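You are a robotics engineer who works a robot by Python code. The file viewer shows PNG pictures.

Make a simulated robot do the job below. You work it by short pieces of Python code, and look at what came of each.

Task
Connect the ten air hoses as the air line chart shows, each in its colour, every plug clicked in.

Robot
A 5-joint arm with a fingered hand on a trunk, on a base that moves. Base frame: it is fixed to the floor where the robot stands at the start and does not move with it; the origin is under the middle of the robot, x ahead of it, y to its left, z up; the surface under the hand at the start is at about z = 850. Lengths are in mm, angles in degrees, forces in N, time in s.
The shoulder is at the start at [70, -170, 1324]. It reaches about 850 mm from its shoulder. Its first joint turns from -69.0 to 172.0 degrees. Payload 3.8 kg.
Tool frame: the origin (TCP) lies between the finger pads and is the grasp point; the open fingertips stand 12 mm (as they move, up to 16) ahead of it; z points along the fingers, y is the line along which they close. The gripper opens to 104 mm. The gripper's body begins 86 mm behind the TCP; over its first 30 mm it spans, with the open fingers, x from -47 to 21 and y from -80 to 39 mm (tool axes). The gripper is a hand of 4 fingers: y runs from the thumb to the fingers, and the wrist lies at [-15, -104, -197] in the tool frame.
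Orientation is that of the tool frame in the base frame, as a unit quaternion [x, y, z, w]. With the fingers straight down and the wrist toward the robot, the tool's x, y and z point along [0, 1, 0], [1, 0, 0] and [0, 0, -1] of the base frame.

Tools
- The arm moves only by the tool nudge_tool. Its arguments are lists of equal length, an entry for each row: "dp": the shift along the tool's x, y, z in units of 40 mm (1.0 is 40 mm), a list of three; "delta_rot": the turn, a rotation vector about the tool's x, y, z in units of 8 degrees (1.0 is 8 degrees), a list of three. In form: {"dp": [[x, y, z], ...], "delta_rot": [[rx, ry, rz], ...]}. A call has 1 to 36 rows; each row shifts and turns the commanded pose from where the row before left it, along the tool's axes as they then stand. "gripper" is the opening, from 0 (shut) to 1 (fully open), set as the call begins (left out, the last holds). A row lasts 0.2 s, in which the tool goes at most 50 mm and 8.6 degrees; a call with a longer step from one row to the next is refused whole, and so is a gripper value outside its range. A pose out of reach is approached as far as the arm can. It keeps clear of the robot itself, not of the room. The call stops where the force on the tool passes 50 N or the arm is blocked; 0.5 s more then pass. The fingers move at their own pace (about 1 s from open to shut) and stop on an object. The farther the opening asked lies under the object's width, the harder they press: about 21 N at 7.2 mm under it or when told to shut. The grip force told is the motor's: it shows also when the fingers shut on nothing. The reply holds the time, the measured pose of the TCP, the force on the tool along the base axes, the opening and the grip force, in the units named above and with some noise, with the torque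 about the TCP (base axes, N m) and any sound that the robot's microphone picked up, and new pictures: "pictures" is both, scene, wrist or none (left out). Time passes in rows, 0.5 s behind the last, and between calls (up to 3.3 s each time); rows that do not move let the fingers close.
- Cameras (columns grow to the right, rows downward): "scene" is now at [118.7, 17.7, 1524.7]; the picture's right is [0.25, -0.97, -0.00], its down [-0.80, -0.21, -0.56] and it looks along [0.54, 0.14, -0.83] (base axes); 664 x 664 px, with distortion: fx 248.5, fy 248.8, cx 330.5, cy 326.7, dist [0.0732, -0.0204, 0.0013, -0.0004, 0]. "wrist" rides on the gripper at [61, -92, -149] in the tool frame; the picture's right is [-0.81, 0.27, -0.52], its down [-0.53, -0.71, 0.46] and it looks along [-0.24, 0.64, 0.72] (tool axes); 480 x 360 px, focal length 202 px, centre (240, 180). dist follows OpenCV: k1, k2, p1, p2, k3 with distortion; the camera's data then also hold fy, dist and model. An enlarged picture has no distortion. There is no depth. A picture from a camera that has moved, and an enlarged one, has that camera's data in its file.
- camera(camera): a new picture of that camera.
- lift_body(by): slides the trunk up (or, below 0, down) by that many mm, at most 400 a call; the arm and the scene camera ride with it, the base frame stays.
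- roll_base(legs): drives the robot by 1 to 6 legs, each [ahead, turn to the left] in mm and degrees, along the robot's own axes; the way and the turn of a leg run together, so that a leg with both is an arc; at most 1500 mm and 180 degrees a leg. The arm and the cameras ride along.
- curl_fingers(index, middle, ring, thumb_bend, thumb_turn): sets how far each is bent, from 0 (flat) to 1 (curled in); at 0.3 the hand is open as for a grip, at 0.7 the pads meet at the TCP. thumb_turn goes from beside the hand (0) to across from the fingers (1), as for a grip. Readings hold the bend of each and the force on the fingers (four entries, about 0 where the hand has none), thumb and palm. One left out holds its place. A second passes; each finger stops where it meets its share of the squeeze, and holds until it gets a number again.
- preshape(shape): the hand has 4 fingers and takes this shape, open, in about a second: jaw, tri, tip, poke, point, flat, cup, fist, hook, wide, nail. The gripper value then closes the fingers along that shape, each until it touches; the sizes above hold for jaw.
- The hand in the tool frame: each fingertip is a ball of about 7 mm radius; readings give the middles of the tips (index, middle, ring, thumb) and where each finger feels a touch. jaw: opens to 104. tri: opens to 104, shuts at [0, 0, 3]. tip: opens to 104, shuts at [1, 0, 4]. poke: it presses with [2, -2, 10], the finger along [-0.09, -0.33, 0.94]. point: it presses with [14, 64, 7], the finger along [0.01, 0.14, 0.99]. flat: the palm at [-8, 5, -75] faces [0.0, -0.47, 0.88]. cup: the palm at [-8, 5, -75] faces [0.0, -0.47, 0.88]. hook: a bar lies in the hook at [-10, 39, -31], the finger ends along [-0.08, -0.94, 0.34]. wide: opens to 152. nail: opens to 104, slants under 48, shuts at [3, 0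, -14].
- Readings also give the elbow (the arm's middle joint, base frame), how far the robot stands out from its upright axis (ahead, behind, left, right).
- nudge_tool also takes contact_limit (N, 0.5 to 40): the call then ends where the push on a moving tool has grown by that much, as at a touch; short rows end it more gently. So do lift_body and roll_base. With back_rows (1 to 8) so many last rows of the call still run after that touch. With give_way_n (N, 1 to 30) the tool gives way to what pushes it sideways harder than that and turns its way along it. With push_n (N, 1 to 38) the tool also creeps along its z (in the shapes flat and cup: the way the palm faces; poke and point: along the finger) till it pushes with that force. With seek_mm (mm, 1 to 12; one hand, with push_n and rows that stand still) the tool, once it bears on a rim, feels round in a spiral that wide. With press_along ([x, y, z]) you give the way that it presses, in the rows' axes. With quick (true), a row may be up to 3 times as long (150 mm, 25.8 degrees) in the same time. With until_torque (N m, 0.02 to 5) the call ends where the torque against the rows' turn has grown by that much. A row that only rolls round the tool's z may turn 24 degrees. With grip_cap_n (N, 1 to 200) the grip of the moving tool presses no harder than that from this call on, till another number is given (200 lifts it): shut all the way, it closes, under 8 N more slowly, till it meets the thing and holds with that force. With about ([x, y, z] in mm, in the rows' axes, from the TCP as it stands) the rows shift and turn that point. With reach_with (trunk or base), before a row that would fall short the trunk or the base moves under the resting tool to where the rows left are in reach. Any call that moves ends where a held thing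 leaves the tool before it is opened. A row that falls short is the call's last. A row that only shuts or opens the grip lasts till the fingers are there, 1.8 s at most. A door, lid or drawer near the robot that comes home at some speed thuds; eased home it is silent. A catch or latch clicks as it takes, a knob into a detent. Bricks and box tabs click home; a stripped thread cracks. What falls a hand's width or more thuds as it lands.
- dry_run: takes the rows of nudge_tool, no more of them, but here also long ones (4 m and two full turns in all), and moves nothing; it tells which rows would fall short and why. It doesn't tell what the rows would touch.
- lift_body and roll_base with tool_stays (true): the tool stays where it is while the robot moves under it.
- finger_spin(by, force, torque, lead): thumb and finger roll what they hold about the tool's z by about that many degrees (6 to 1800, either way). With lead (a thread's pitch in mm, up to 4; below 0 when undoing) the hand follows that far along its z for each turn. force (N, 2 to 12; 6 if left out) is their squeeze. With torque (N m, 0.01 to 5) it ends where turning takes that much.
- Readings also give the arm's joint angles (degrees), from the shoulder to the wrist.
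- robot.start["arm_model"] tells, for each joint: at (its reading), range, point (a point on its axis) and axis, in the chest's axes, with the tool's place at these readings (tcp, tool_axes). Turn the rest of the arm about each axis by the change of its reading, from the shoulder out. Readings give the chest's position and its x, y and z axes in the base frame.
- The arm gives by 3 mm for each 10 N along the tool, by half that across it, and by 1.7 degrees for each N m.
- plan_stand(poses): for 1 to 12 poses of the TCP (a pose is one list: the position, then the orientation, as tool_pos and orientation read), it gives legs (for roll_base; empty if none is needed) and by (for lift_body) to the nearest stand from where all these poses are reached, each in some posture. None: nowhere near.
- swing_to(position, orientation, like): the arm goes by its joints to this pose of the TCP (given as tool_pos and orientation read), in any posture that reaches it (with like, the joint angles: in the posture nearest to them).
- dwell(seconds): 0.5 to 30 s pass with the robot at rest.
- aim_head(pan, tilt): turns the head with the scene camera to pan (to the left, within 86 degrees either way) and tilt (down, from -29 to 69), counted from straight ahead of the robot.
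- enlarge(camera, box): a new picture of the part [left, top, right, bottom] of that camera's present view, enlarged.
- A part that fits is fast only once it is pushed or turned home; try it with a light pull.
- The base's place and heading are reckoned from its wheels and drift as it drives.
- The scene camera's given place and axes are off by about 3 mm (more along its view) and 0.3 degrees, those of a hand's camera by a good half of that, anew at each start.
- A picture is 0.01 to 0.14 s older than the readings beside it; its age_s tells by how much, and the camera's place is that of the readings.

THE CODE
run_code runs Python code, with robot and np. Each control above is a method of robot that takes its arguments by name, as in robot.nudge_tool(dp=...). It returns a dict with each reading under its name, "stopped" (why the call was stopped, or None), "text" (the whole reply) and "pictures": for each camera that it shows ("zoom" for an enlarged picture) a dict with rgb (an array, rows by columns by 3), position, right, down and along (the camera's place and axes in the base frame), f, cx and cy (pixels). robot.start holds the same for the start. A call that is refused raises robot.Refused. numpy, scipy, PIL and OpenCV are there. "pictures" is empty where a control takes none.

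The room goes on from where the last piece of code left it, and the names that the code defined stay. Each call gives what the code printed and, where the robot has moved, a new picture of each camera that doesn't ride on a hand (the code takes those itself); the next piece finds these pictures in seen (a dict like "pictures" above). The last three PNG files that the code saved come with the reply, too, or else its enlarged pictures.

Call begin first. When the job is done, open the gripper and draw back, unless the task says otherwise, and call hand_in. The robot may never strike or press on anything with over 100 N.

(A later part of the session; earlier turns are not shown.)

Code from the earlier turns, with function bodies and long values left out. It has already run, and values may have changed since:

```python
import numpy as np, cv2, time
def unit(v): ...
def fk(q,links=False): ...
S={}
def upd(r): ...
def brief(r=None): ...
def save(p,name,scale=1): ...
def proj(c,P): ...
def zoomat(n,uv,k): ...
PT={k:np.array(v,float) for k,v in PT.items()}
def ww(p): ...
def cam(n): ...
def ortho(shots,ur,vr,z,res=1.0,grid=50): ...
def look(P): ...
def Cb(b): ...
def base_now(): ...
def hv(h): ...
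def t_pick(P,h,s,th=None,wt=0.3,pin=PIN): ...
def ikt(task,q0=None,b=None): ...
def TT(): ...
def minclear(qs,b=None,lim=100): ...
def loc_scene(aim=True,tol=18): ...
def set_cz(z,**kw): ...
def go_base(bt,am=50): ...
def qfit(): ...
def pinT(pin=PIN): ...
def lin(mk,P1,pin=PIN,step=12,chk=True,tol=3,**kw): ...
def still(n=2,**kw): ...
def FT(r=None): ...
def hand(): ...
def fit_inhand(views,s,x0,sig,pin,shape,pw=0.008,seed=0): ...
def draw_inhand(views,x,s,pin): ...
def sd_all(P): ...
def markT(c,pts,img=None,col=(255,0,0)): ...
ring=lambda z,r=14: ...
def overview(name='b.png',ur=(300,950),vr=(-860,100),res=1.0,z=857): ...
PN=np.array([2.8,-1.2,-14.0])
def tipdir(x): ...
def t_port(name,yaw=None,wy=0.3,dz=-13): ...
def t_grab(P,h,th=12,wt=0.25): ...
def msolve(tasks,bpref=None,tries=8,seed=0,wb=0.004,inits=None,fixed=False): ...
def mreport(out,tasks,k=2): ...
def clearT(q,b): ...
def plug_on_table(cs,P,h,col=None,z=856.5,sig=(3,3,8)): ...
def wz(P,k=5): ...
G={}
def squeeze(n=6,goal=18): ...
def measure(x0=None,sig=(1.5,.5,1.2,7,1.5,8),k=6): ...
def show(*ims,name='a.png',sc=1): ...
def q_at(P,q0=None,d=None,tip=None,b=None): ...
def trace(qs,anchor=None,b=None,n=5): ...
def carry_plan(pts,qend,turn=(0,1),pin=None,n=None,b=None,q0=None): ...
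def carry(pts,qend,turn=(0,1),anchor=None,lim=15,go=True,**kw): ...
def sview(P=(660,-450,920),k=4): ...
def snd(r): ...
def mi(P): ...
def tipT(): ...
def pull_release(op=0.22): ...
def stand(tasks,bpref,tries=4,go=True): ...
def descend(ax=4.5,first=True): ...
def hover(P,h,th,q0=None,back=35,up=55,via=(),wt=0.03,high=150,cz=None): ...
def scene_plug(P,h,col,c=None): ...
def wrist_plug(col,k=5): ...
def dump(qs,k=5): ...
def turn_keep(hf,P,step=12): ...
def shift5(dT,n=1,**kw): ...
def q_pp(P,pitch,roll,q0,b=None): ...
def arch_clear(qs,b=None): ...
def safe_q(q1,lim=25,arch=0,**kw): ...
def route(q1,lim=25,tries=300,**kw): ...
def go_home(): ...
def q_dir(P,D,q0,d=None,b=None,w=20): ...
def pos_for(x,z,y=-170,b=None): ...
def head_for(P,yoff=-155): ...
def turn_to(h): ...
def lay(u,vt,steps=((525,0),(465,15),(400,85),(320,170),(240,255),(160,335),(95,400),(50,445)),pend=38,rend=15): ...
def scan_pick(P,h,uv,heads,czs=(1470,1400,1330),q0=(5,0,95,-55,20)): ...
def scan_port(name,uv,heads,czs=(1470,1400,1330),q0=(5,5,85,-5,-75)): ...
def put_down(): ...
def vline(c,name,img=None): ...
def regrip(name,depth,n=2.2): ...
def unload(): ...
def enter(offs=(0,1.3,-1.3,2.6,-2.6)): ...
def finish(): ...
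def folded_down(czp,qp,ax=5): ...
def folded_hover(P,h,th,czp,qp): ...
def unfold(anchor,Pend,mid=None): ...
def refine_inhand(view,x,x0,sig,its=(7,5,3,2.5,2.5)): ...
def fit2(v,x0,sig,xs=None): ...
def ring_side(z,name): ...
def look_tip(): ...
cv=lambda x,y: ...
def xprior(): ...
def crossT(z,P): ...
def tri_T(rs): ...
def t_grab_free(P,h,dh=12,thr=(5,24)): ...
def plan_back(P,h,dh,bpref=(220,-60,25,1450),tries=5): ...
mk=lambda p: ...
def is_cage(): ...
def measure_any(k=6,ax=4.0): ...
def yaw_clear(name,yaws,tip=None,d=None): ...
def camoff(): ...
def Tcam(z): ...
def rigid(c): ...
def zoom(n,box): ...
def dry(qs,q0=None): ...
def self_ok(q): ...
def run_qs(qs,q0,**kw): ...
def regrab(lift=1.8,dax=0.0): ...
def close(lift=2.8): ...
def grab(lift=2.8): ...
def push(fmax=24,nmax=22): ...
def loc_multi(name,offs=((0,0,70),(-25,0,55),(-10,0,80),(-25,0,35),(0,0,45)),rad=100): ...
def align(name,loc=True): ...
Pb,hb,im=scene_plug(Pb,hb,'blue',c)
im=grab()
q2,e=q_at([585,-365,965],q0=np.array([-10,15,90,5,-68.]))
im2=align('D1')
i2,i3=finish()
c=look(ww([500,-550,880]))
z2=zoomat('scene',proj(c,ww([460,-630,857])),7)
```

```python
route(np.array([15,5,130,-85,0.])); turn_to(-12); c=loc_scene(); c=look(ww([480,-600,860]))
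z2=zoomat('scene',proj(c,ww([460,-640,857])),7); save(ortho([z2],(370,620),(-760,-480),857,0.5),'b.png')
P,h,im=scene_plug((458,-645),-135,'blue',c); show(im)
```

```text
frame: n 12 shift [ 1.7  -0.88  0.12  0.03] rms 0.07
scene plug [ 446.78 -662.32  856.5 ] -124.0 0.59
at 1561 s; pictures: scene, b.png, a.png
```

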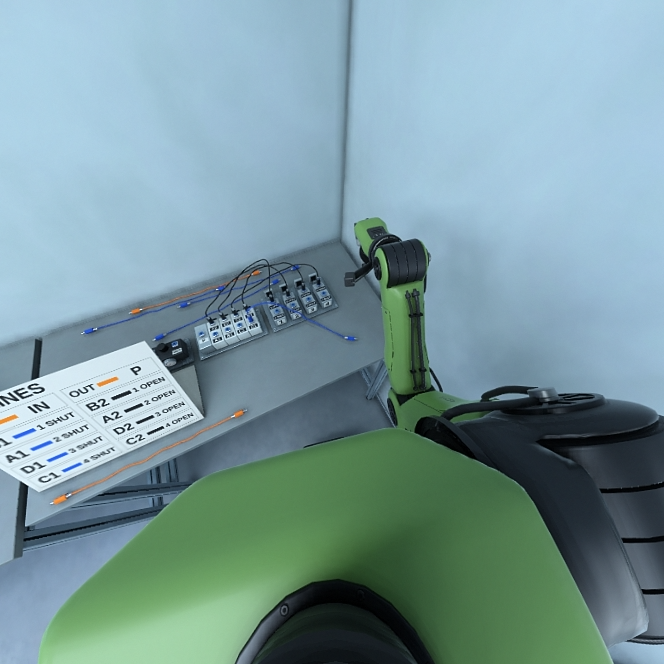

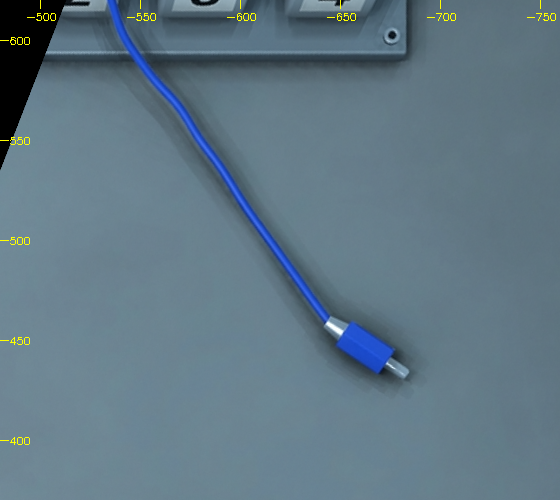

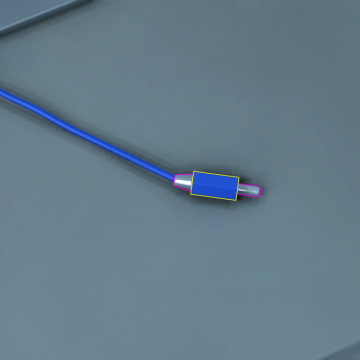

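```python
yaw_clear('3S',(30,40,50,60,70,85))
tks=[t_grab(P,h,21),t_port('3S')]
o=msolve(tks,bpref=(60,-400,-5,1440),tries=5); mreport(o,tks,3)
for x in o[:3]:
    T=Cb(np.r_[x[1],x[2][0][0]])@fk(x[2][0][1]); print(x[1],np.degrees(np.arctan2(T[:3,2]@hv(h),-T[2,2])))
```

```text
30 [([3, -14, -13], np.float64(8.0)), ([10, 38, -60], np.float64(8.7)), ([7, 47, -36], np.float64(9.2))]
40 [([3, -14, -13], np.float64(8.0)), ([10, 38, -60], np.float64(8.7)), ([3, 14, -13], np.float64(10.4))]
50 [([7, 47, -36], np.float64(7.6)), ([3, -14, -13], np.float64(8.0)), ([10, 38, -60], np.float64(9.3))]
60 [([7, 47, -36], np.float64(7.1)), ([3, -14, -13], np.float64(8.0)), ([3, 14, -13], np.float64(10.4))]
70 [([7, 47, -36], np.float64(7.3)), ([3, -14, -13], np.float64(8.0)), ([5, 40, -25], np.float64(10.2))]
85 [([3, -14, -13], np.float64(8.0)), ([3, 14, -13], np.float64(10.4)), ([5, 40, -25], np.float64(13.3))]
cost 0.1 b [  76. -313.  -10. 1409.] q [  41.    7.   22. -105. -156.] yh 146 err 0.0 {'hand-table': 0} {}
cost 0.1 b [  76. -313.  -10. 1425.] q [  6.  -4.  68.   8. -87.] yh 44 err 0.0 {'hand-blocks': 9, 'self': 10} {}

cost 0.1 b [  76. -312.  -10. 1408.] q [  41.    7.   22. -105. -156.] yh 146 err 0.0 {'hand-table': 0} {}
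cost 0.1 b [  76. -312.  -10. 1373.] q [  3.  -4.  82.  -3. -87.] yh 43 err 0.0 {'hand-blocks': 9, 'self': 10} {}

cost 0.1 b [  70. -303.  -10. 1397.] q [  43.    8.   22. -106. -157.] yh 146 err 0.0 {'hand-table': 0} {}
cost 0.1 b [  70. -303.  -10. 1477.] q [ 13.  -2.  45.  23. -85.] yh 44 err 0.0 {'hand-blocks': 9, 'self': 10} {}

[  76.4  -313.31   -9.84] 21.03280756835699
[  75.85 -311.67   -9.84] 21.03274202510199
[  70.02 -303.     -9.74] 21.03484703971214
at 1561 s; pictures: none, as the robot has not moved
```

```python
go_base(np.array([90,-330,-9.3])); c=loc_scene()
o=msolve(tks,fixed=True,tries=3); mreport(o,tks,1); czp,qp=o[0][2][0]
P,h,im=scene_plug(P,h,'blue',c)
b=base_now()
for cz in (czp,czp-8,czp-16):
    b[3]=cz; q,e=ikt(t_pick(np.array([P[0],P[1],858.5]),h,1,21,wt=0.01,pin=PN),qp,b); print(cz,q,e)
    if q[2]>27: czp,qp=cz,q; break
folded_hover(P,h,21,czp,qp); im2=wrist_plug('blue'); show(im,im2)
```

```text
legs [[0.0, 42.0], [114.0, 0.0], [0.0, -39.0]]
base [  90.   -327.57   -9.02 1478.85]
frame: n 11 shift [ 0.63 -0.59  0.1  -0.05] rms 0.07
cost 0.4 b [  89. -328.   -9. 1430.] q [  39.    7.   22. -103. -154.] yh 146 err 0.3 {'hand-table': 0} {}
cost 0.4 b [  89. -328.   -9. 1444.] q [  4.  -4.  65.  12. -87.] yh 44 err 0.0 {'hand-blocks': 9, 'self': 10} {}

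scene plug [ 445.55 -662.16  856.5 ] -124.7 0.35
  not trusted
1429.891917849718 [  38.77    6.69   21.7  -102.69 -153.69] 0.011527358688674572
1421.891917849718 [  36.2     6.71   28.52 -107.1  -153.41] 0.015715344976867714
hover [  40.45    3.91   21.8  -104.18 -151.43] 0.0036892409584066673
[20.78 30.31 61.71]
wrist plug [ 444.76 -660.14  856.5 ] -124.3 0.57 moved [-2.02  2.18  0.  ]
at 1577 s; pictures: scene, a.png
```

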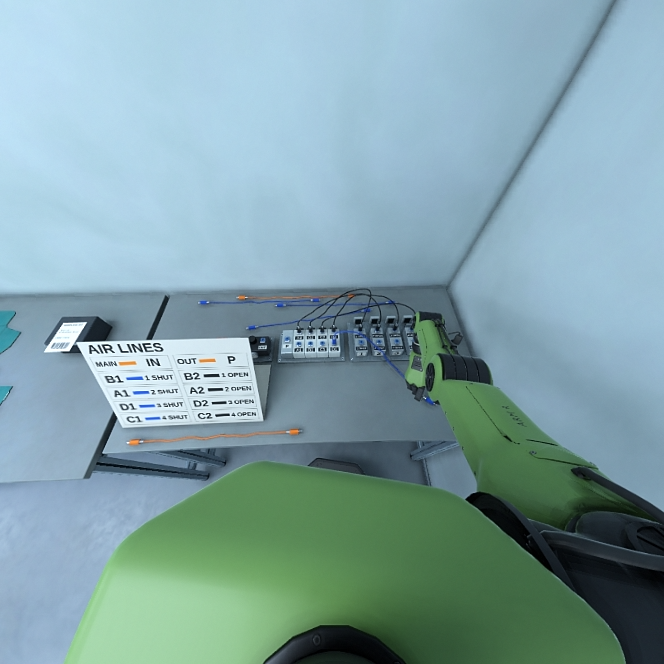

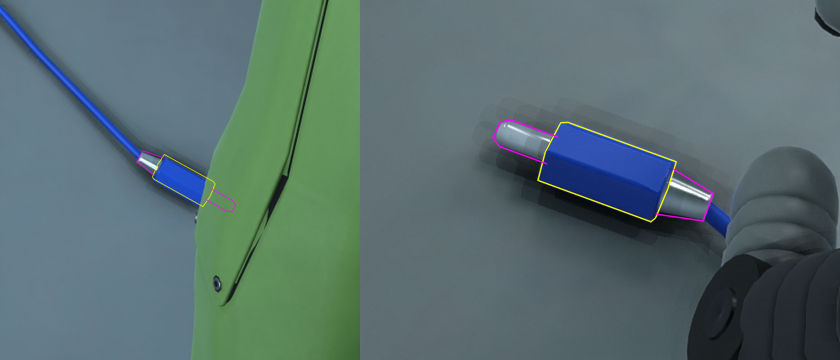

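```python
folded_down(czp,qp,ax=4.5); im=grab(); still(8,gripper=0.0,grip_cap_n=12); hand()
if not is_cage(): show(im); raise RuntimeError('not the cage grip')
set_cz(1478); p=pinT(PN); q,e=q_pp(np.array([p[0]+45,p[1]+35,965.]),25,-125,np.array([0,0,100,-75,-125.])); print(q); carry([],q,anchor='D1'); hand()
q2,e=q_at([600,-590,975],q0=np.array([0,0,90,-5,-85.])); print(q2); carry([],q2,anchor='D1'); hand()
im2=align('3S'); print(S['q']); show(im,im2,sview((650,-450,950),3))
```

```text
grasp posture [  33.98    6.2    34.94 -111.52 -152.34] 0.06159472599440597
[  33.2    6.2   36.3 -112.  -152.4] [-0.58  1.44 51.54]
above [-0.4   0.14  9.45] theta 22.9 y [-0.83  0.56 -0.  ] want [-0.83  0.56  0.  ]
down [ 0.63 -0.24  1.65] [-0.35 -0.54  3.29] [0.9, 0.1, 0.0, 0.1, 2.3, 0.1] [[-2.0, 14.9, -7.5], None, None, [-2.3, -23.7, -6.8]]
close at [0.26 0.86 5.44] [ 0.16 -0.08  0.34]
w 6.6 ff 3.4 fF [5.4, 0.0, 0.0, 0.1, 5.1, 0.0] tips [2.4, 9.6, -13.9] [3.1, -13.9, -15.5]
w 6.4 ff 4.9 fF [4.8, 0.0, 0.0, 0.1, 4.6, 0.0] tips [4.2, 9.7, -13.2] [3.1, -13.9, -15.5]
inhand [ 6.29 -0.3   3.69 13.08  0.33  1.01] score 0.40 [0.39, 0.4, 0.39] cage True [[4.2, 4.5, -8.9], [4.8, -9.5, -9.7]]
w 6.4 ff 5.5 fF [5.7, 0.0, 0.0, 0.0, 5.5, 0.0] tips [4.2, 9.7, -13.2] [2.6, -14.0, -15.5]
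[  -4.84    2.95  103.95  -74.11 -125.  ]
carry rows 18 poserr 2 anchor 335 {'hand-table': 65, 'self': 38}
w 6.5 ff 5.8 fF [5.9, 0.0, 0.0, 0.1, 5.3, 0.0] tips [4.2, 9.7, -13.2] [3.6, -14.2, -15.5]
[ -5.65  -2.41  87.59  -2.57 -84.75]
carry rows 14 poserr 0 anchor 284 {'hand-table': 82, 'hand-blocks': 75, 'self': 18}
w 6.6 ff 5.2 fF [6.2, 0.0, 0.0, 0.1, 5.4, 0.0] tips [4.2, 9.7, -13.2] [3.6, -14.2, -15.5]
inhand [ 6.47 -0.31  4.17 14.03 -0.08 -0.62] score 0.51 [0.51, 0.51, 0.5] cage True [[0.6, 4.4, -8.8], [3.1, -9.2, -9.8]]
frame: n 8 shift [-0.12  0.22  0.54 -0.16] rms 0.43
final clear {'hand-table': 39, 'hand-blocks': 11, 'self': 10} yh 44
side -0.5 depth -0.4 z 7.7 ring True sc 0.48 [ 6.59 -0.17  4.09 14.16 -0.49  0.41] [ 0. -0. -1.]
[  4.1  -3.8  65.    9.9 -85. ]
at 1613 s; pictures: scene, a.png
```

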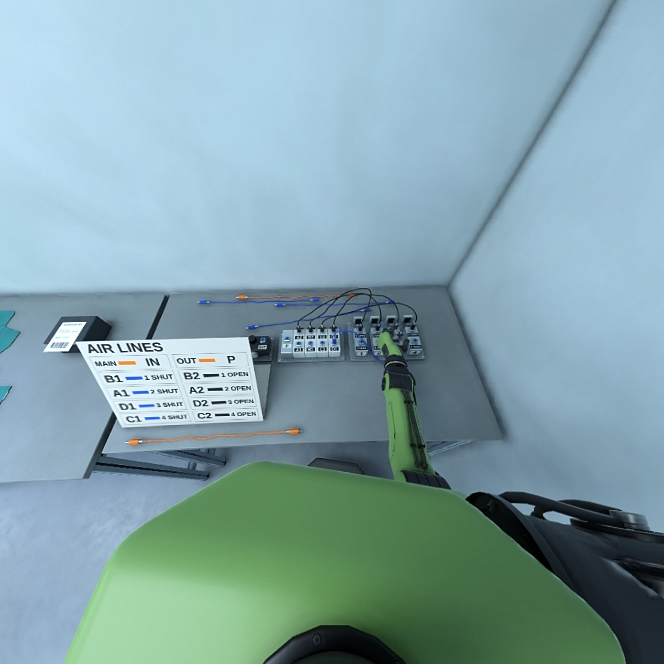

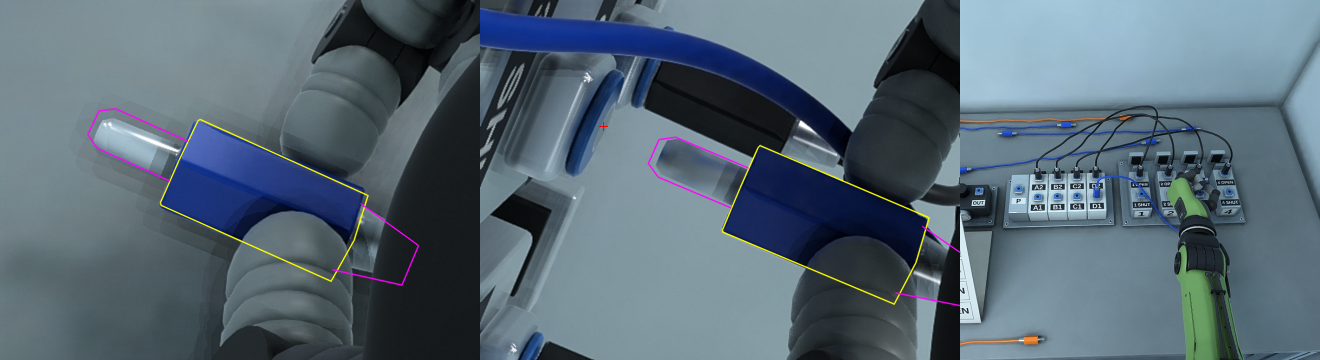

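```python
save(sview((620,-480,930),6),'a.png',1.3); save(cam('wrist'),'b.png',2)
```

```text
at 1613 s; pictures: a.png, b.png
```

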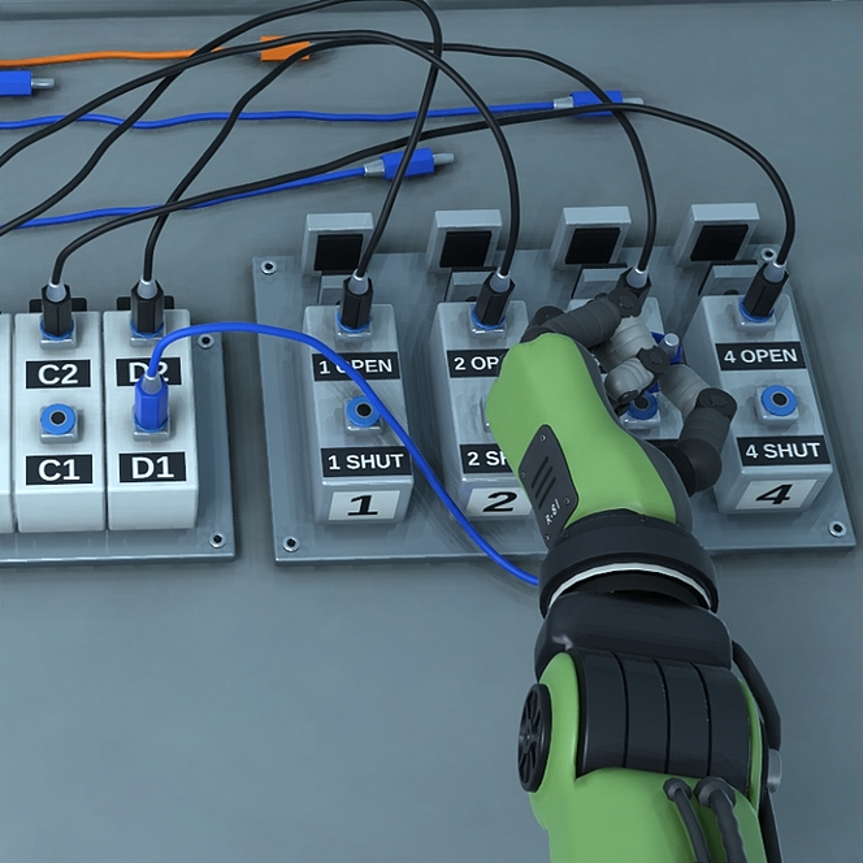

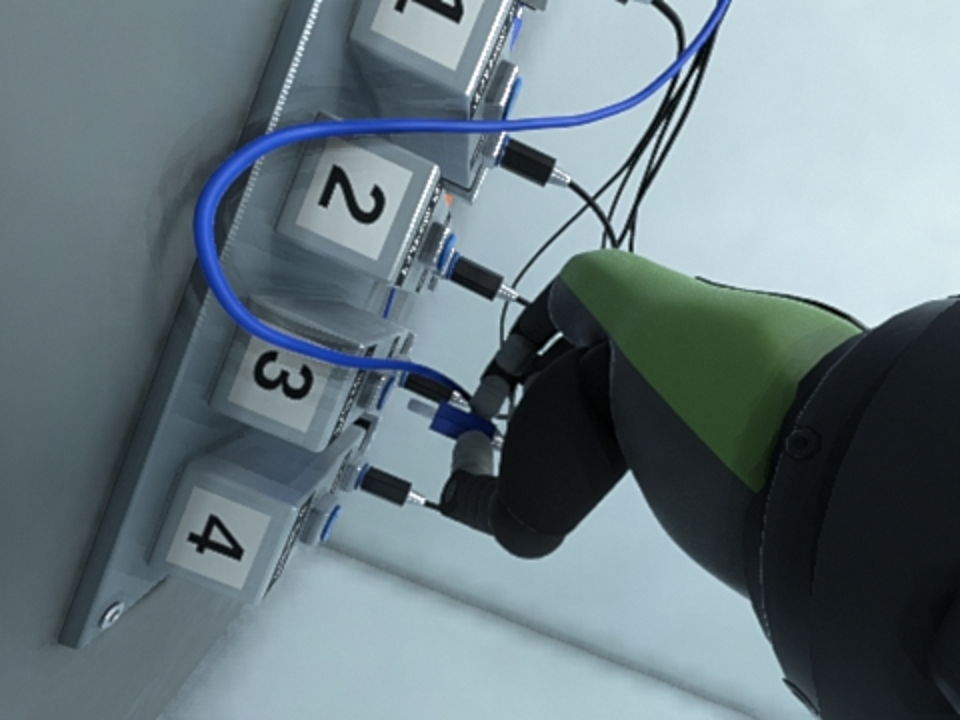

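```python
lin(mi,PT['3S']+[-10,0,40],pin=G['tip']); 
qa,e=q_at([560,-680,935]); print(qa,e,minclear([qa]))
qb,e,d=q_dir(np.array([535,-745,945.]),[-0.25,-0.95,0.0],np.array([5,12,85,-50,-140.]),d=G['d']); print(qb,e,d,minclear([qb]),np.linalg.norm(np.array([535,-745,945.])-10*d-PT['D1']-[0,0,30]))
qc,e=q_at([540,-700,882],q0=qa); print(qc,e,minclear([qc]))
```

```text
[ -7.81  10.48  80.4    6.39 -70.39] 1.2275467571667672e-06 {'hand-table': 76, 'hand-blocks': 65, 'self': 67}
[   2.63   14.86   85.45  -62.48 -159.61] 0.0 [-0.25 -0.97  0.  ] {'hand-table': 51, 'hand-blocks': 94, 'self': 87} 393.47733098617
[ -5.23  11.43  64.97  19.17 -69.37] 1.2275467824955492e-06 {'arm-table': 76, 'hand-table': 23, 'hand-blocks': 47, 'self': 74}
at 1614 s; pictures: scene
```

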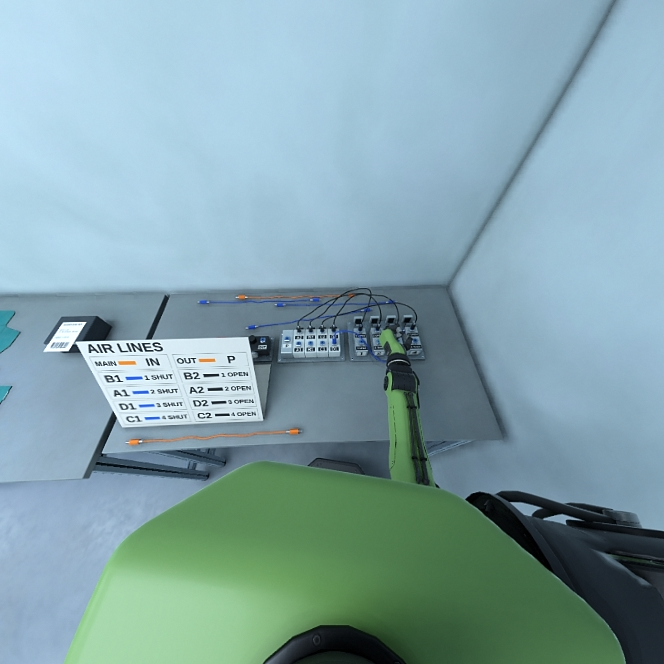

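```python
carry([],qa); qs,q0,em=carry_plan([],qb); run_qs(qs,q0,contact_limit=4); brief(); hand()
show(sview((590,-540,920),4),cam('wrist'),sc=1.6)
```

```text
carry rows 7 poserr 0 anchor 0 {'hand-table': 76, 'hand-blocks': 49, 'self': 19}
t 1621.2 p [797.7, -469.8, 937.6] q [   2.9   14.9   84.9  -62.3 -159.7] F [0.2, 0.8, -0.4] w 6.6 ff 5.4 base [210.4, -263.7, 14.2] cz 1474.5 stop None
   >> touch: [[1.8, 4.0, -9.1], -, -, [1.7, -9.4, -10.6]] | joints allow a turn about the tool's z of: [0.0, 0.0]
w 6.6 ff 5.4 fF [6.0, 0.0, 0.0, 0.0, 5.6, 0.0] tips [4.2, 9.7, -13.2] [3.6, -14.2, -15.5]
at 1621 s; pictures: scene, a.png
```

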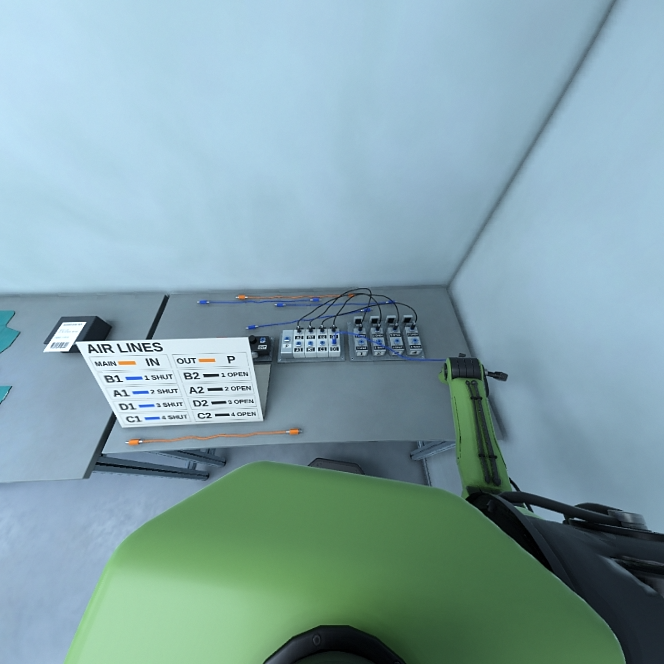

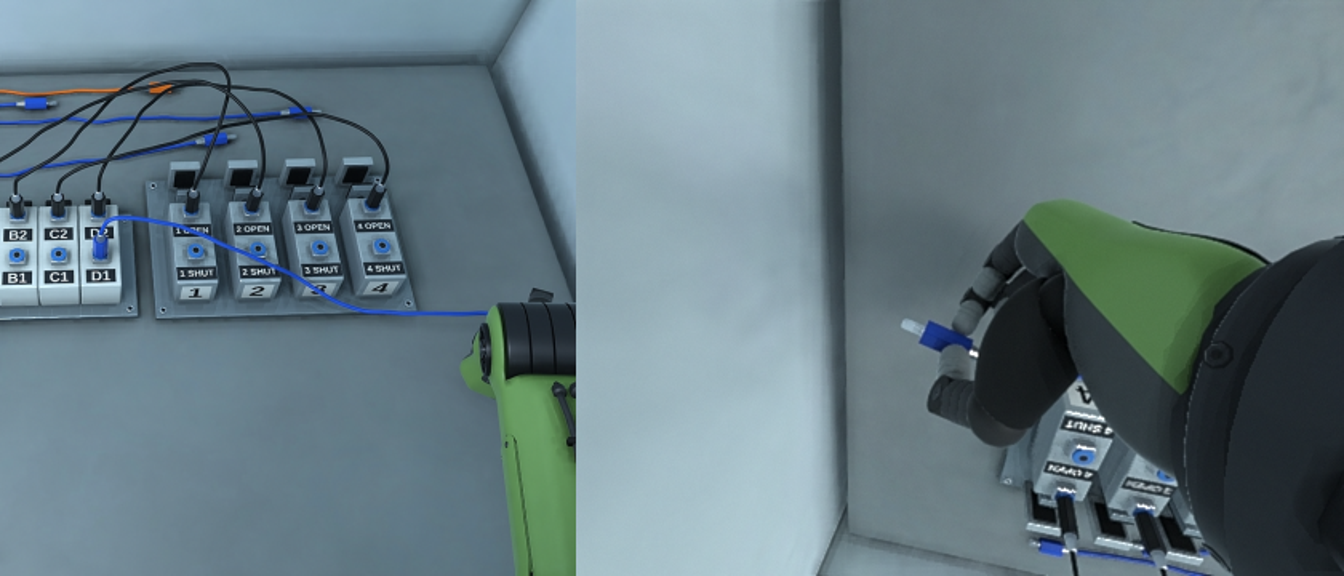

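```python
qc,e=q_at([545,-715,880],q0=qa); qs,q0,em=carry_plan([],qc); print(minclear(qs)); run_qs(qs,q0); hand(); print(FT()); i1=sview((590,-540,920),4); w1=cam('wrist')
lin(mi,[560,-660,885],pin=G['tip'],step=8); i2=sview((590,-540,920),4); show(i1,i2,cam('wrist'),sc=1.3)
```

```text
{'arm-table': 74, 'hand-table': 21, 'hand-blocks': 43, 'self': 79}
w 6.6 ff 5.5 fF [6.0, 0.0, 0.0, 0.1, 5.7, 0.0] tips [4.2, 9.7, -13.2] [3.6, -14.2, -15.5]
[ 0.14  0.59 -0.7 ]
at 1628 s; pictures: scene, a.png
```

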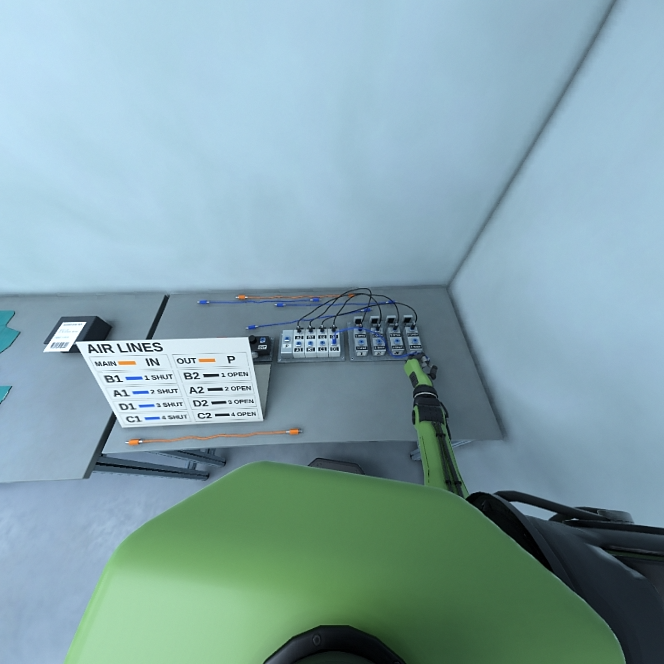

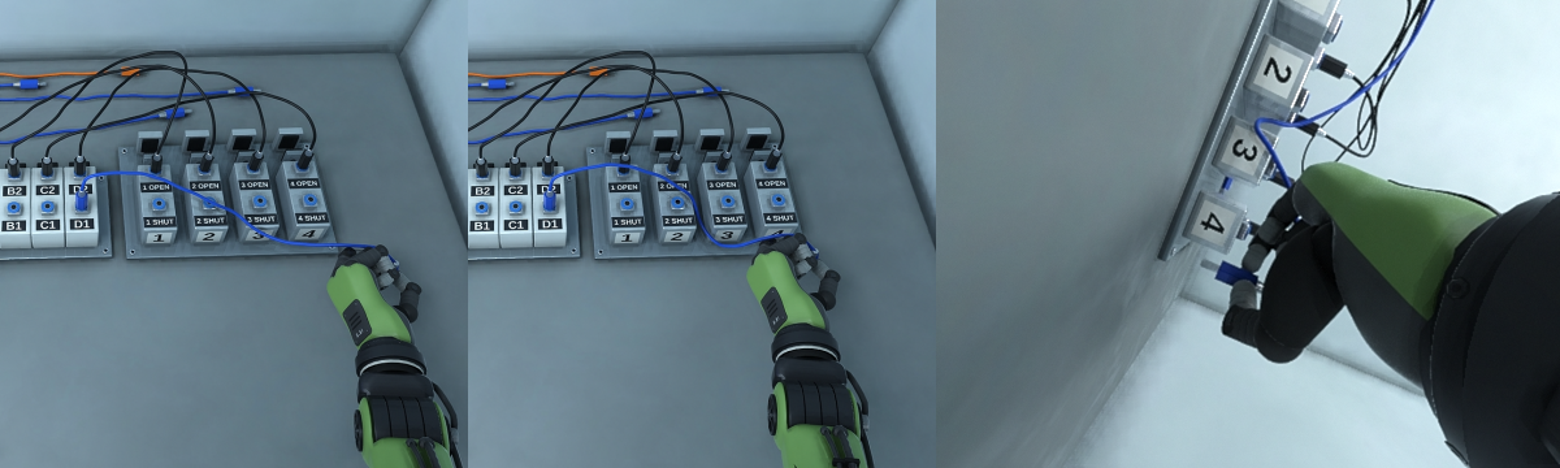

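```python
lin(mi,[545,-715,890],pin=G['tip'],step=10); carry([],qb)
A=PT['D1']+[0,0,26]; dirn=unit(np.array([520,-760,950.])-A); F0=FT(); 
for L in (405,413,419,424,429,434,439):
    Pn=A+dirn*(L+7); q,e,d=q_dir(Pn,dirn*[1,1,0],S['q'],d=G['d']); run_qs([q],qfit()) if np.linalg.norm(Pn-pinT(PN))<30 else carry([],q)
    still(3); F=FT()-F0; print(L,F,S['r']['width'],minclear([q],lim=60))
    if -F@dirn>1.2: break
show(sview((590,-540,920),4),measure_any(ax=6.4),sc=1.5)
```

```text
carry rows 24 poserr 0 anchor 0 {'arm-table': 90, 'hand-table': 37, 'hand-blocks': 47, 'self': 81}
405 [ 0.45  1.16 -0.31] 6.6 {'hand-table': 56}
inhand [ 6.55 -0.34  4.2  13.23  0.16  0.39] score 0.51 [0.51, 0.51, 0.51] cage True [[1.9, 3.8, -8.8], [2.4, -9.0, -10.2]]
at 1637 s; pictures: scene, a.png
```

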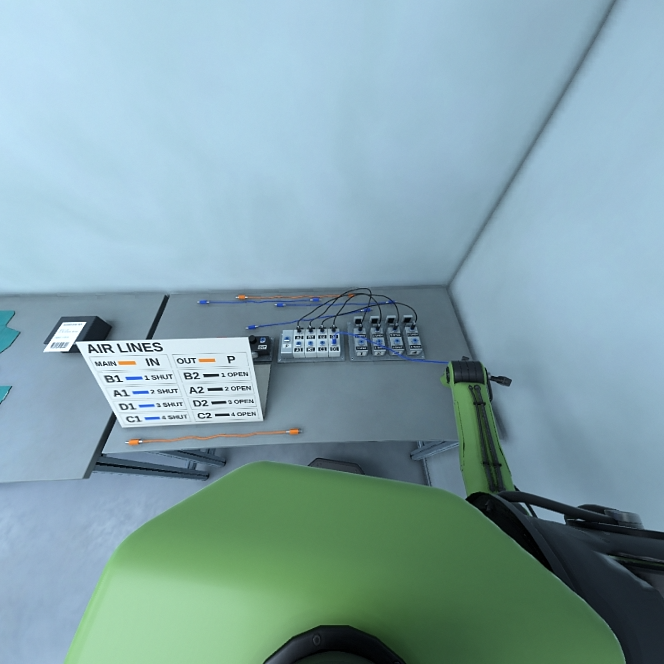

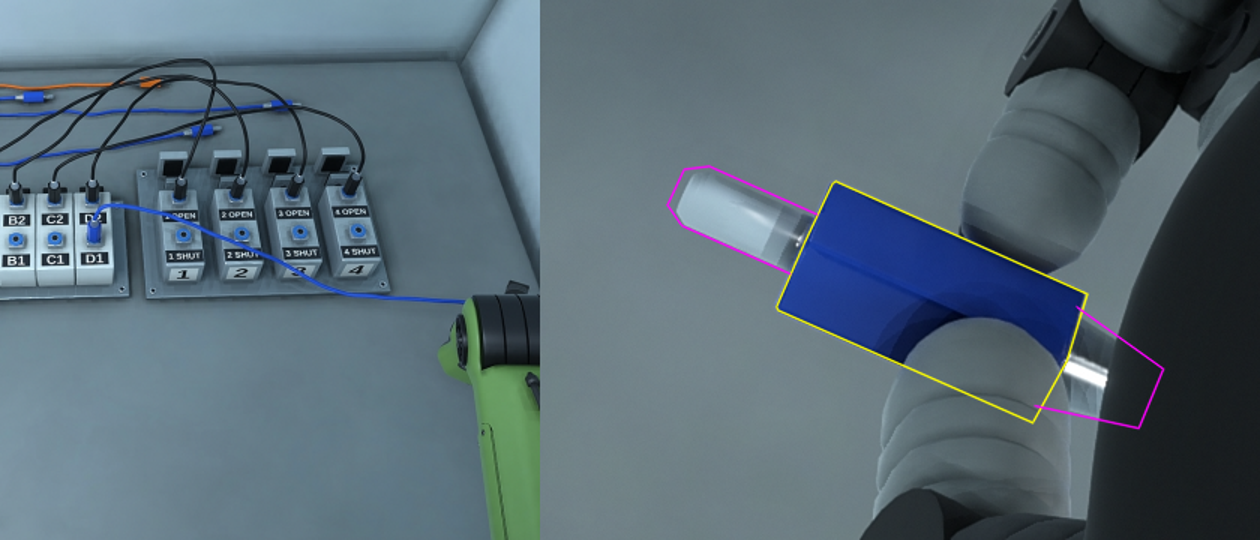

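```python
upd(robot.dwell(seconds=1)); F0=FT(); print(F0)
for L in (411,416,421,425,429,433,437,441):
    Pn=A+dirn*(L+7); q,e,d=q_dir(Pn,dirn*[1,1,0],S['q'],d=G['d']); run_qs([q],qfit())
    upd(robot.dwell(seconds=0.8)); F=FT(); print(L,F,S['r']['width'],minclear([q],lim=60))
    if -F@dirn>1.5: break
show(sview((590,-540,920),4),measure_any(ax=6.4),sc=1.5)
```

```text
[0.17 0.48 0.07]
411 [0.14 0.35 0.01] 6.6 {'hand-table': 56}
416 [ 0.18  0.68 -0.02] 6.6 {'hand-table': 53}
421 [0.03 0.66 0.09] 6.6 {'hand-table': 52}
425 [0.29 0.44 0.05] 6.6 {'hand-table': 52}
429 [ 0.63  1.24 -0.01] 6.6 {'hand-table': 51}
433 [ 0.81  2.01 -0.11] 5.6 {'hand-table': 51}
inhand [ 6.04 -0.3   3.67 13.9  -0.27  0.1 ] score 0.51 [0.51, 0.51, 0.51] cage True [[1.3, 4.3, -7.9], [1.3, -7.5, -8.5]]
at 1647 s; pictures: scene, a.png
```

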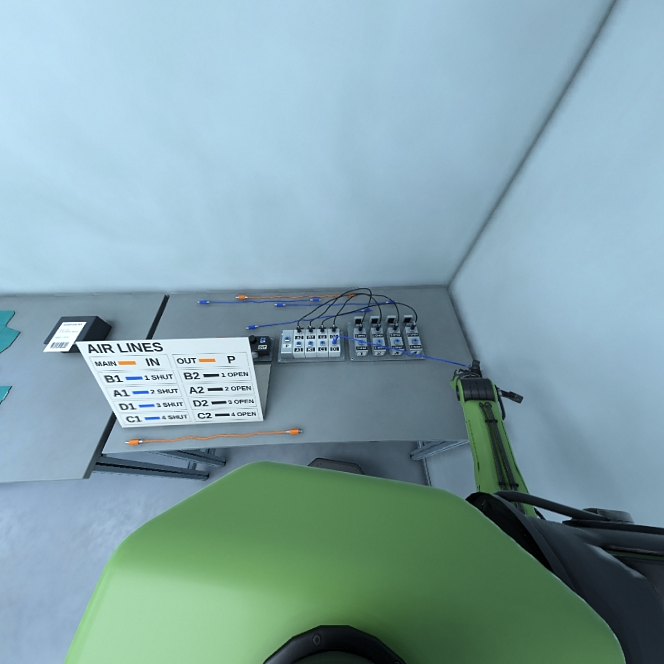

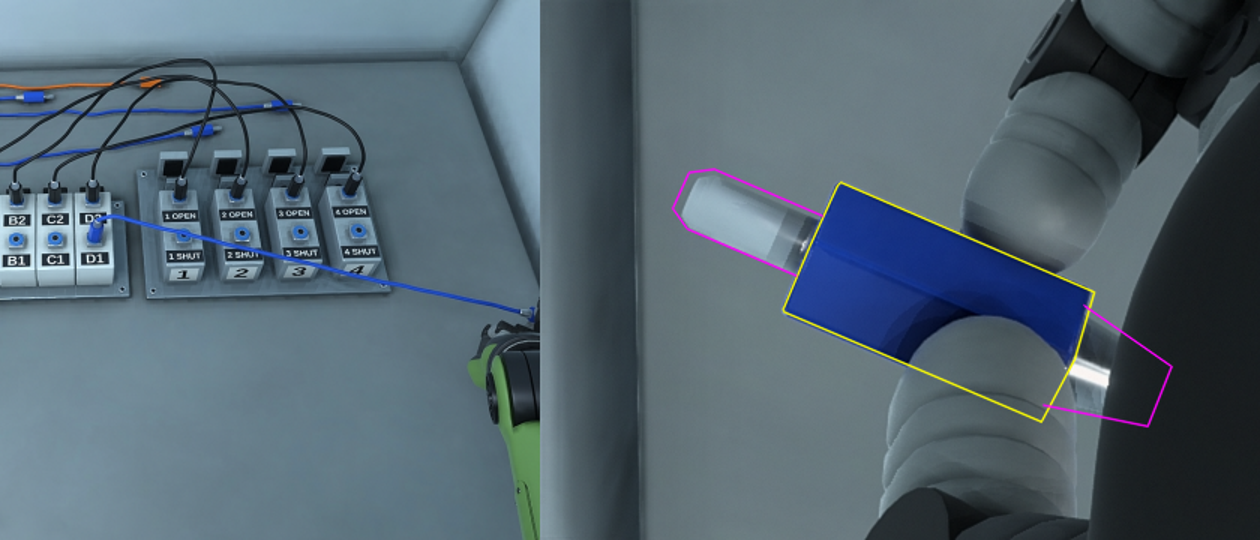

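```python
Pn=A+dirn*(426+7); q,e,d=q_dir(Pn,dirn*[1,1,0],S['q'],d=G['d']); run_qs([q],qfit())
qc,e=q_at([526,-743,885],q0=qa); qs,q0,em=carry_plan([],qc); print(minclear(qs)); run_qs(qs,q0); upd(robot.dwell(seconds=0.6)); print(FT()); hand(); i1=sview((590,-540,920),4)
lin(mi,[545,-705,882],pin=G['tip'],step=8); i2=sview((590,-540,920),4)
lin(mi,[560,-660,882],pin=G['tip'],step=8); i3=sview((590,-540,920),4); show(i1,i2,i3,cam('wrist'),sc=1.2)
```

```text
{'arm-table': 78, 'hand-table': 26, 'hand-blocks': 68, 'hand-wall': 88, 'self': 94}
[ 0.62  1.54 -0.11]
w 5.0 ff 11.5 fF [13.7, 0.1, 0.0, 0.0, 12.9, 0.0] tips [8.8, 7.6, -13.5] [2.4, -12.7, -15.2]
at 1657 s; pictures: scene, a.png
```

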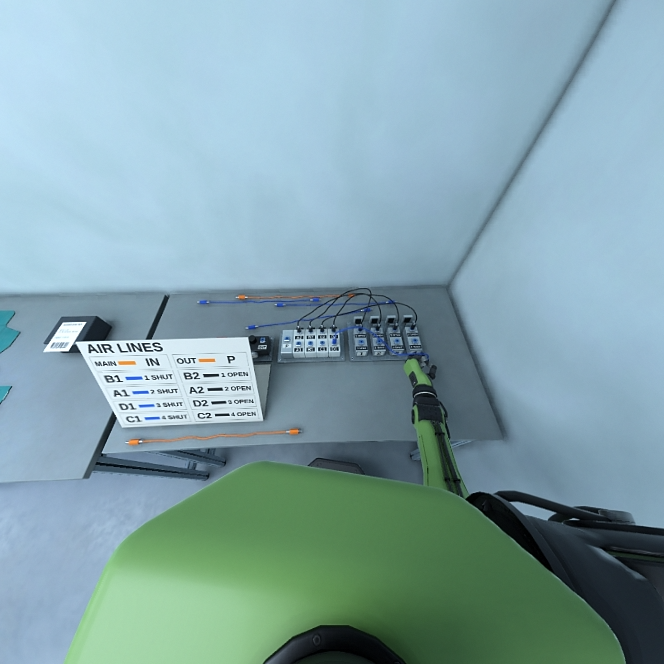

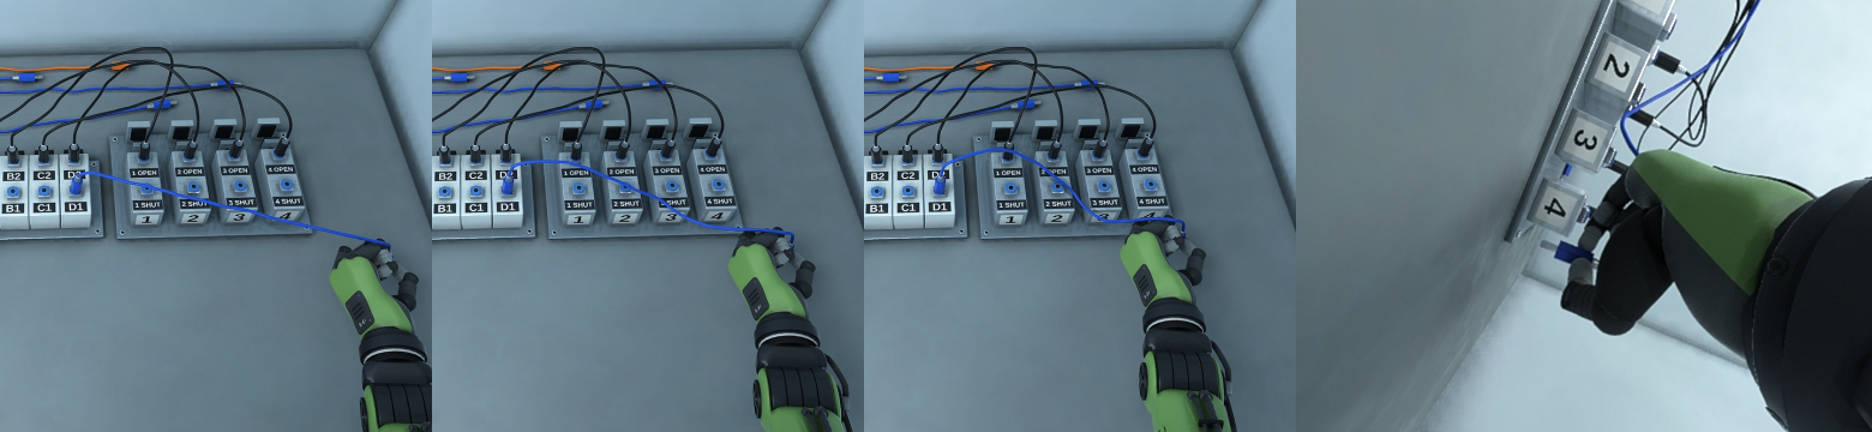

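```python
hand(); im=measure_any(ax=6); print(TT()[:3,:3]@G['d'])
for P_ in ([600,-735,925],[645,-735,902],[645,-690,905],[641,-640,925]):
    q,e=q_at(P_); print(P_,q,e,minclear([q]),np.linalg.norm(np.array(P_)+[0,0,39]-A).round())
show(im)
```

```text
w 4.8 ff 5.9 fF [6.9, 0.0, 0.1, 0.0, 6.2, 0.0] tips [3.4, 8.8, -12.1] [2.4, -12.7, -15.2]
inhand [ 6.66 -0.16  3.33 16.7  -0.06 -1.25] score 0.46 [0.46, 0.46, 0.46] cage True [[2.2, 6.0, -8.7], [1.5, -8.0, -10.1]]
[ 0.03 -0.03 -1.  ]
[600, -735, 925] [  2.59  13.84  67.24   6.46 -65.5 ] 1.227546782443089e-06 {'hand-table': 74, 'hand-blocks': 53, 'self': 83} 382.0
[645, -735, 902] [ 14.22  10.74  47.57  14.51 -69.01] 1.2275467824792326e-06 {'hand-table': 51, 'hand-blocks': 26, 'self': 66} 379.0
[645, -690, 905] [ 10.85   7.16  54.37  11.37 -72.49] 1.227546782481248e-06 {'hand-table': 54, 'hand-blocks': 9, 'self': 51} 334.0
[641, -640, 925] [  5.81   2.88  66.28   4.66 -76.76] 1.2275467825080459e-06 {'hand-table': 74, 'hand-blocks': 19, 'self': 36} 286.0
at 1661 s; pictures: a.png
```

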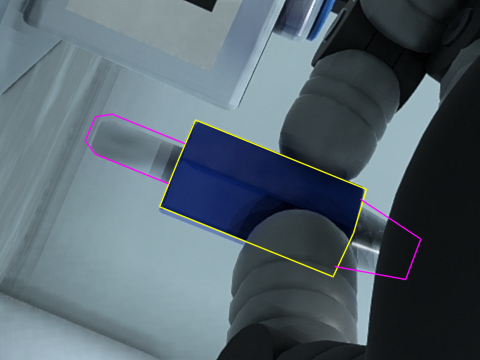

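```python
lin(mi,[570,-715,925],pin=G['tip']); lin(mi,[605,-738,935],pin=G['tip']); lin(mi,[648,-740,925],pin=G['tip']); lin(mi,[650,-740,903],pin=G['tip']); i1=sview((640,-540,950),4)
lin(mi,[650,-705,905],pin=G['tip'],step=6); i2=sview((640,-540,950),4)
lin(mi,[648,-680,918],pin=G['tip'],step=6); i3=sview((640,-540,950),4); hand(); show(i1,i2,i3,cam('wrist'),sc=1.2)
```

```text
w 4.8 ff 5.3 fF [7.0, 0.0, 0.0, 0.1, 6.8, 0.1] tips [3.4, 8.8, -12.1] [2.4, -12.7, -15.2]
at 1672 s; pictures: scene, a.png
```

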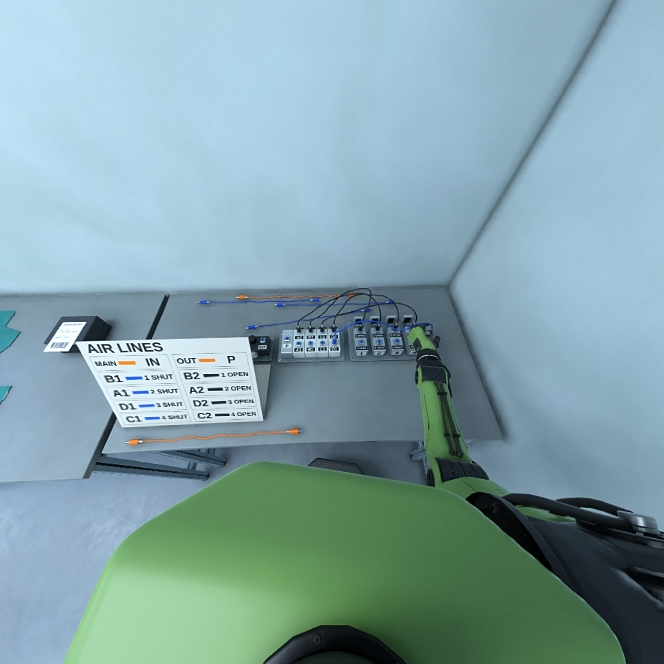

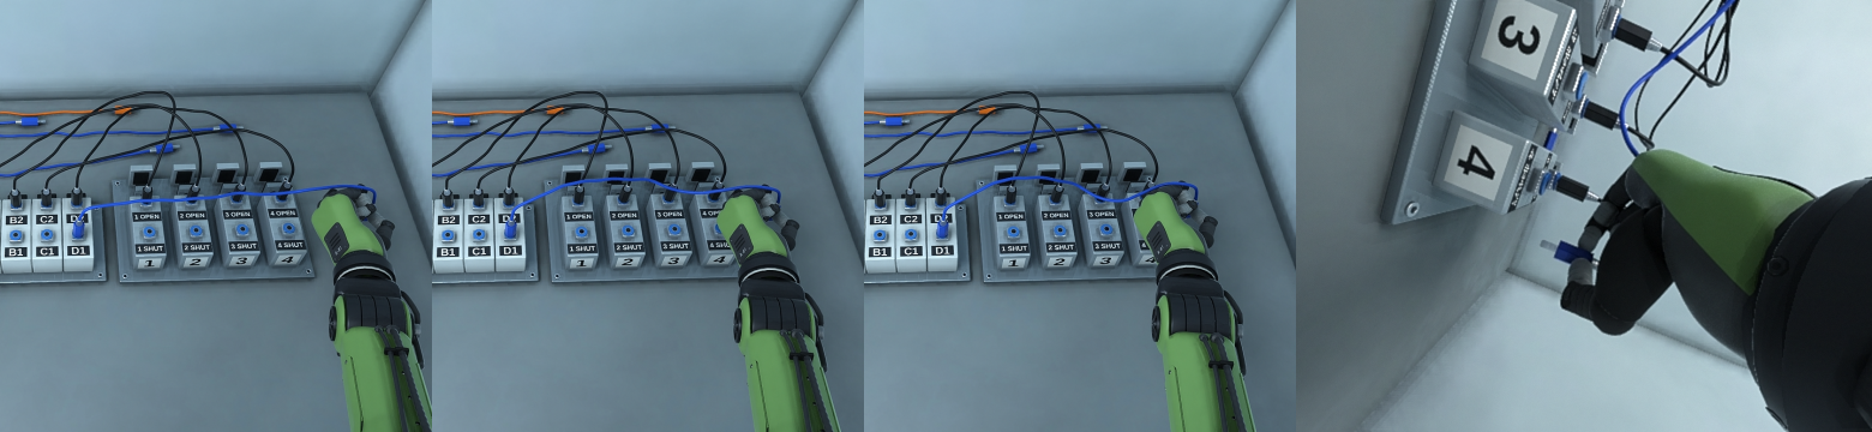

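```python
src='''
def arc_pts(anchor,u_end,alphas,L=425,sgn=-1):
    A=PT[anchor]+[0,0,26]; out=[]
    for a in alphas:
        r=np.radians(a); R=L/r; d=np.array([0,sgn*np.sin(r),np.cos(r)])
        out.append((A+[u_end-A[0],sgn*R*(1-np.cos(r)),R*np.sin(r)]+7*d,d))
    return out
'''
open('lib39.py','w').write(src); exec(src)
q=np.array([10,0,100,-70,-150.]); plan=[]
for P_,d_ in [(np.array([630,-565,1290.]),np.array([0,-1,0.1]))]+arc_pts('D1',635,(90,105,120,135,150,165)):
    q,e,d=q_dir(P_,d_,q,d=G['d'],w=10); plan.append(q); print(P_.round(0),q.round(0),e,d,minclear([q]),round(arch_clear([q])),round(np.linalg.norm(P_-A)))
```

```text
[ 630. -565. 1290.] [  26.   -6.   50.   81. -168.] 0.0 [ 0.01 -0.99  0.11] {'self': -7} 53 411
[ 635. -633. 1208.] [   4.    5.  116.  -49. -168.] 0.0 [ 0.05 -1.   -0.03] {'self': 44} 53 388
[ 635. -654. 1159.] [   1.    7.  105.  -29. -150.] 0.0 [ 0.   -0.97 -0.26] {'self': 54} 32 372
[ 635. -666. 1109.] [   0.    7.   94.  -14. -133.] 0.0 [-0.   -0.87 -0.5 ] {'self': 56} 29 355
[ 635. -669. 1060.] [   1.    7.   84.   -5. -119.] 0.0 [-0.   -0.71 -0.71] {'hand-blocks': 77, 'self': 53} 27 336
[ 635. -662. 1012.] [   3.    5.   75.    2. -105.] 0.0 [-0.   -0.5  -0.87] {'hand-blocks': 49, 'self': 47} 26 316
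[ 635. -648.  968.] [  5.   4.  66.   8. -91.] 0.0 [-0.   -0.26 -0.97] {'hand-table': 75, 'hand-blocks': 26, 'self': 39} 25 294
at 1672 s; pictures: none, as the robot has not moved
```

```python
qt,e,d=q_dir(np.array([630,-590,1275.]),[0,-1,0],plan[1],d=G['d'],w=3); print(qt,e,d,minclear([qt]),arch_clear([qt]),np.linalg.norm(np.array([630,-583,1275.])-A))
for q in plan[:0:-1][1:]: carry([],q)
i1=sview((640,-500,1080),2.5)
if qt[3]<0: carry([],qt)
hand(); i2=sview((640,-500,1080),2.5); show(i1,i2,sc=1.7)
```

```text
[   3.76   -4.21   94.67   21.32 -168.  ] 0.0 [ 0.07 -1.    0.02] {'self': 9} 75.64038096658813 407.4681459942605
carry rows 8 poserr 0 anchor 0 {'hand-table': 74, 'hand-blocks': 11, 'self': 47}
Traceback (most recent call last):
  File "code209", line 2, in <module>
    for q in plan[:0:-1][1:]: carry([],q)
                              ~~~~~^^^^^^
RuntimeError: carry not ok
at 1672 s; pictures: none, as the robot has not moved
```

```python
qt,e=q_pp(np.array([630,-595,1268.]),78,-166,plan[1]); print(qt,e,(Cb(base_now())@fk(qt))[:3,:3]@G['d'],minclear([qt]),arch_clear([qt]))
for q in plan[:0:-1][1:]: carry([],q,lim=5)
i1=sview((640,-500,1080),2.5)
carry([],qt); upd(robot.dwell(seconds=0.6)); print(FT())
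hand(); i2=sview((640,-500,1080),2.5); show(i1,i2,sc=1.7)
```

```text
[   4.36   -3.04  123.25  -49.61 -166.  ] 2.2737367544323206e-13 [ 0.07 -0.98 -0.16] {'self': 13} 90.54526304764244
carry rows 8 poserr 0 anchor 0 {'hand-table': 74, 'hand-blocks': 11, 'self': 47}
carry rows 5 poserr 0 anchor 0 {'hand-blocks': 53, 'self': 48}
carry rows 5 poserr 0 anchor 0 {'hand-blocks': 84, 'self': 52}
carry rows 5 poserr 0 anchor 0 {'self': 54}
carry rows 5 poserr 0 anchor 0 {'self': 44}
carry rows 5 poserr 0 anchor 0 {'self': 13}
[ 0.1  -0.11 -0.35]
w 4.8 ff 5.4 fF [7.0, 0.0, 0.1, 0.0, 6.6, 0.1] tips [3.4, 8.8, -12.1] [2.4, -12.7, -15.2]
at 1682 s; pictures: scene, a.png
```

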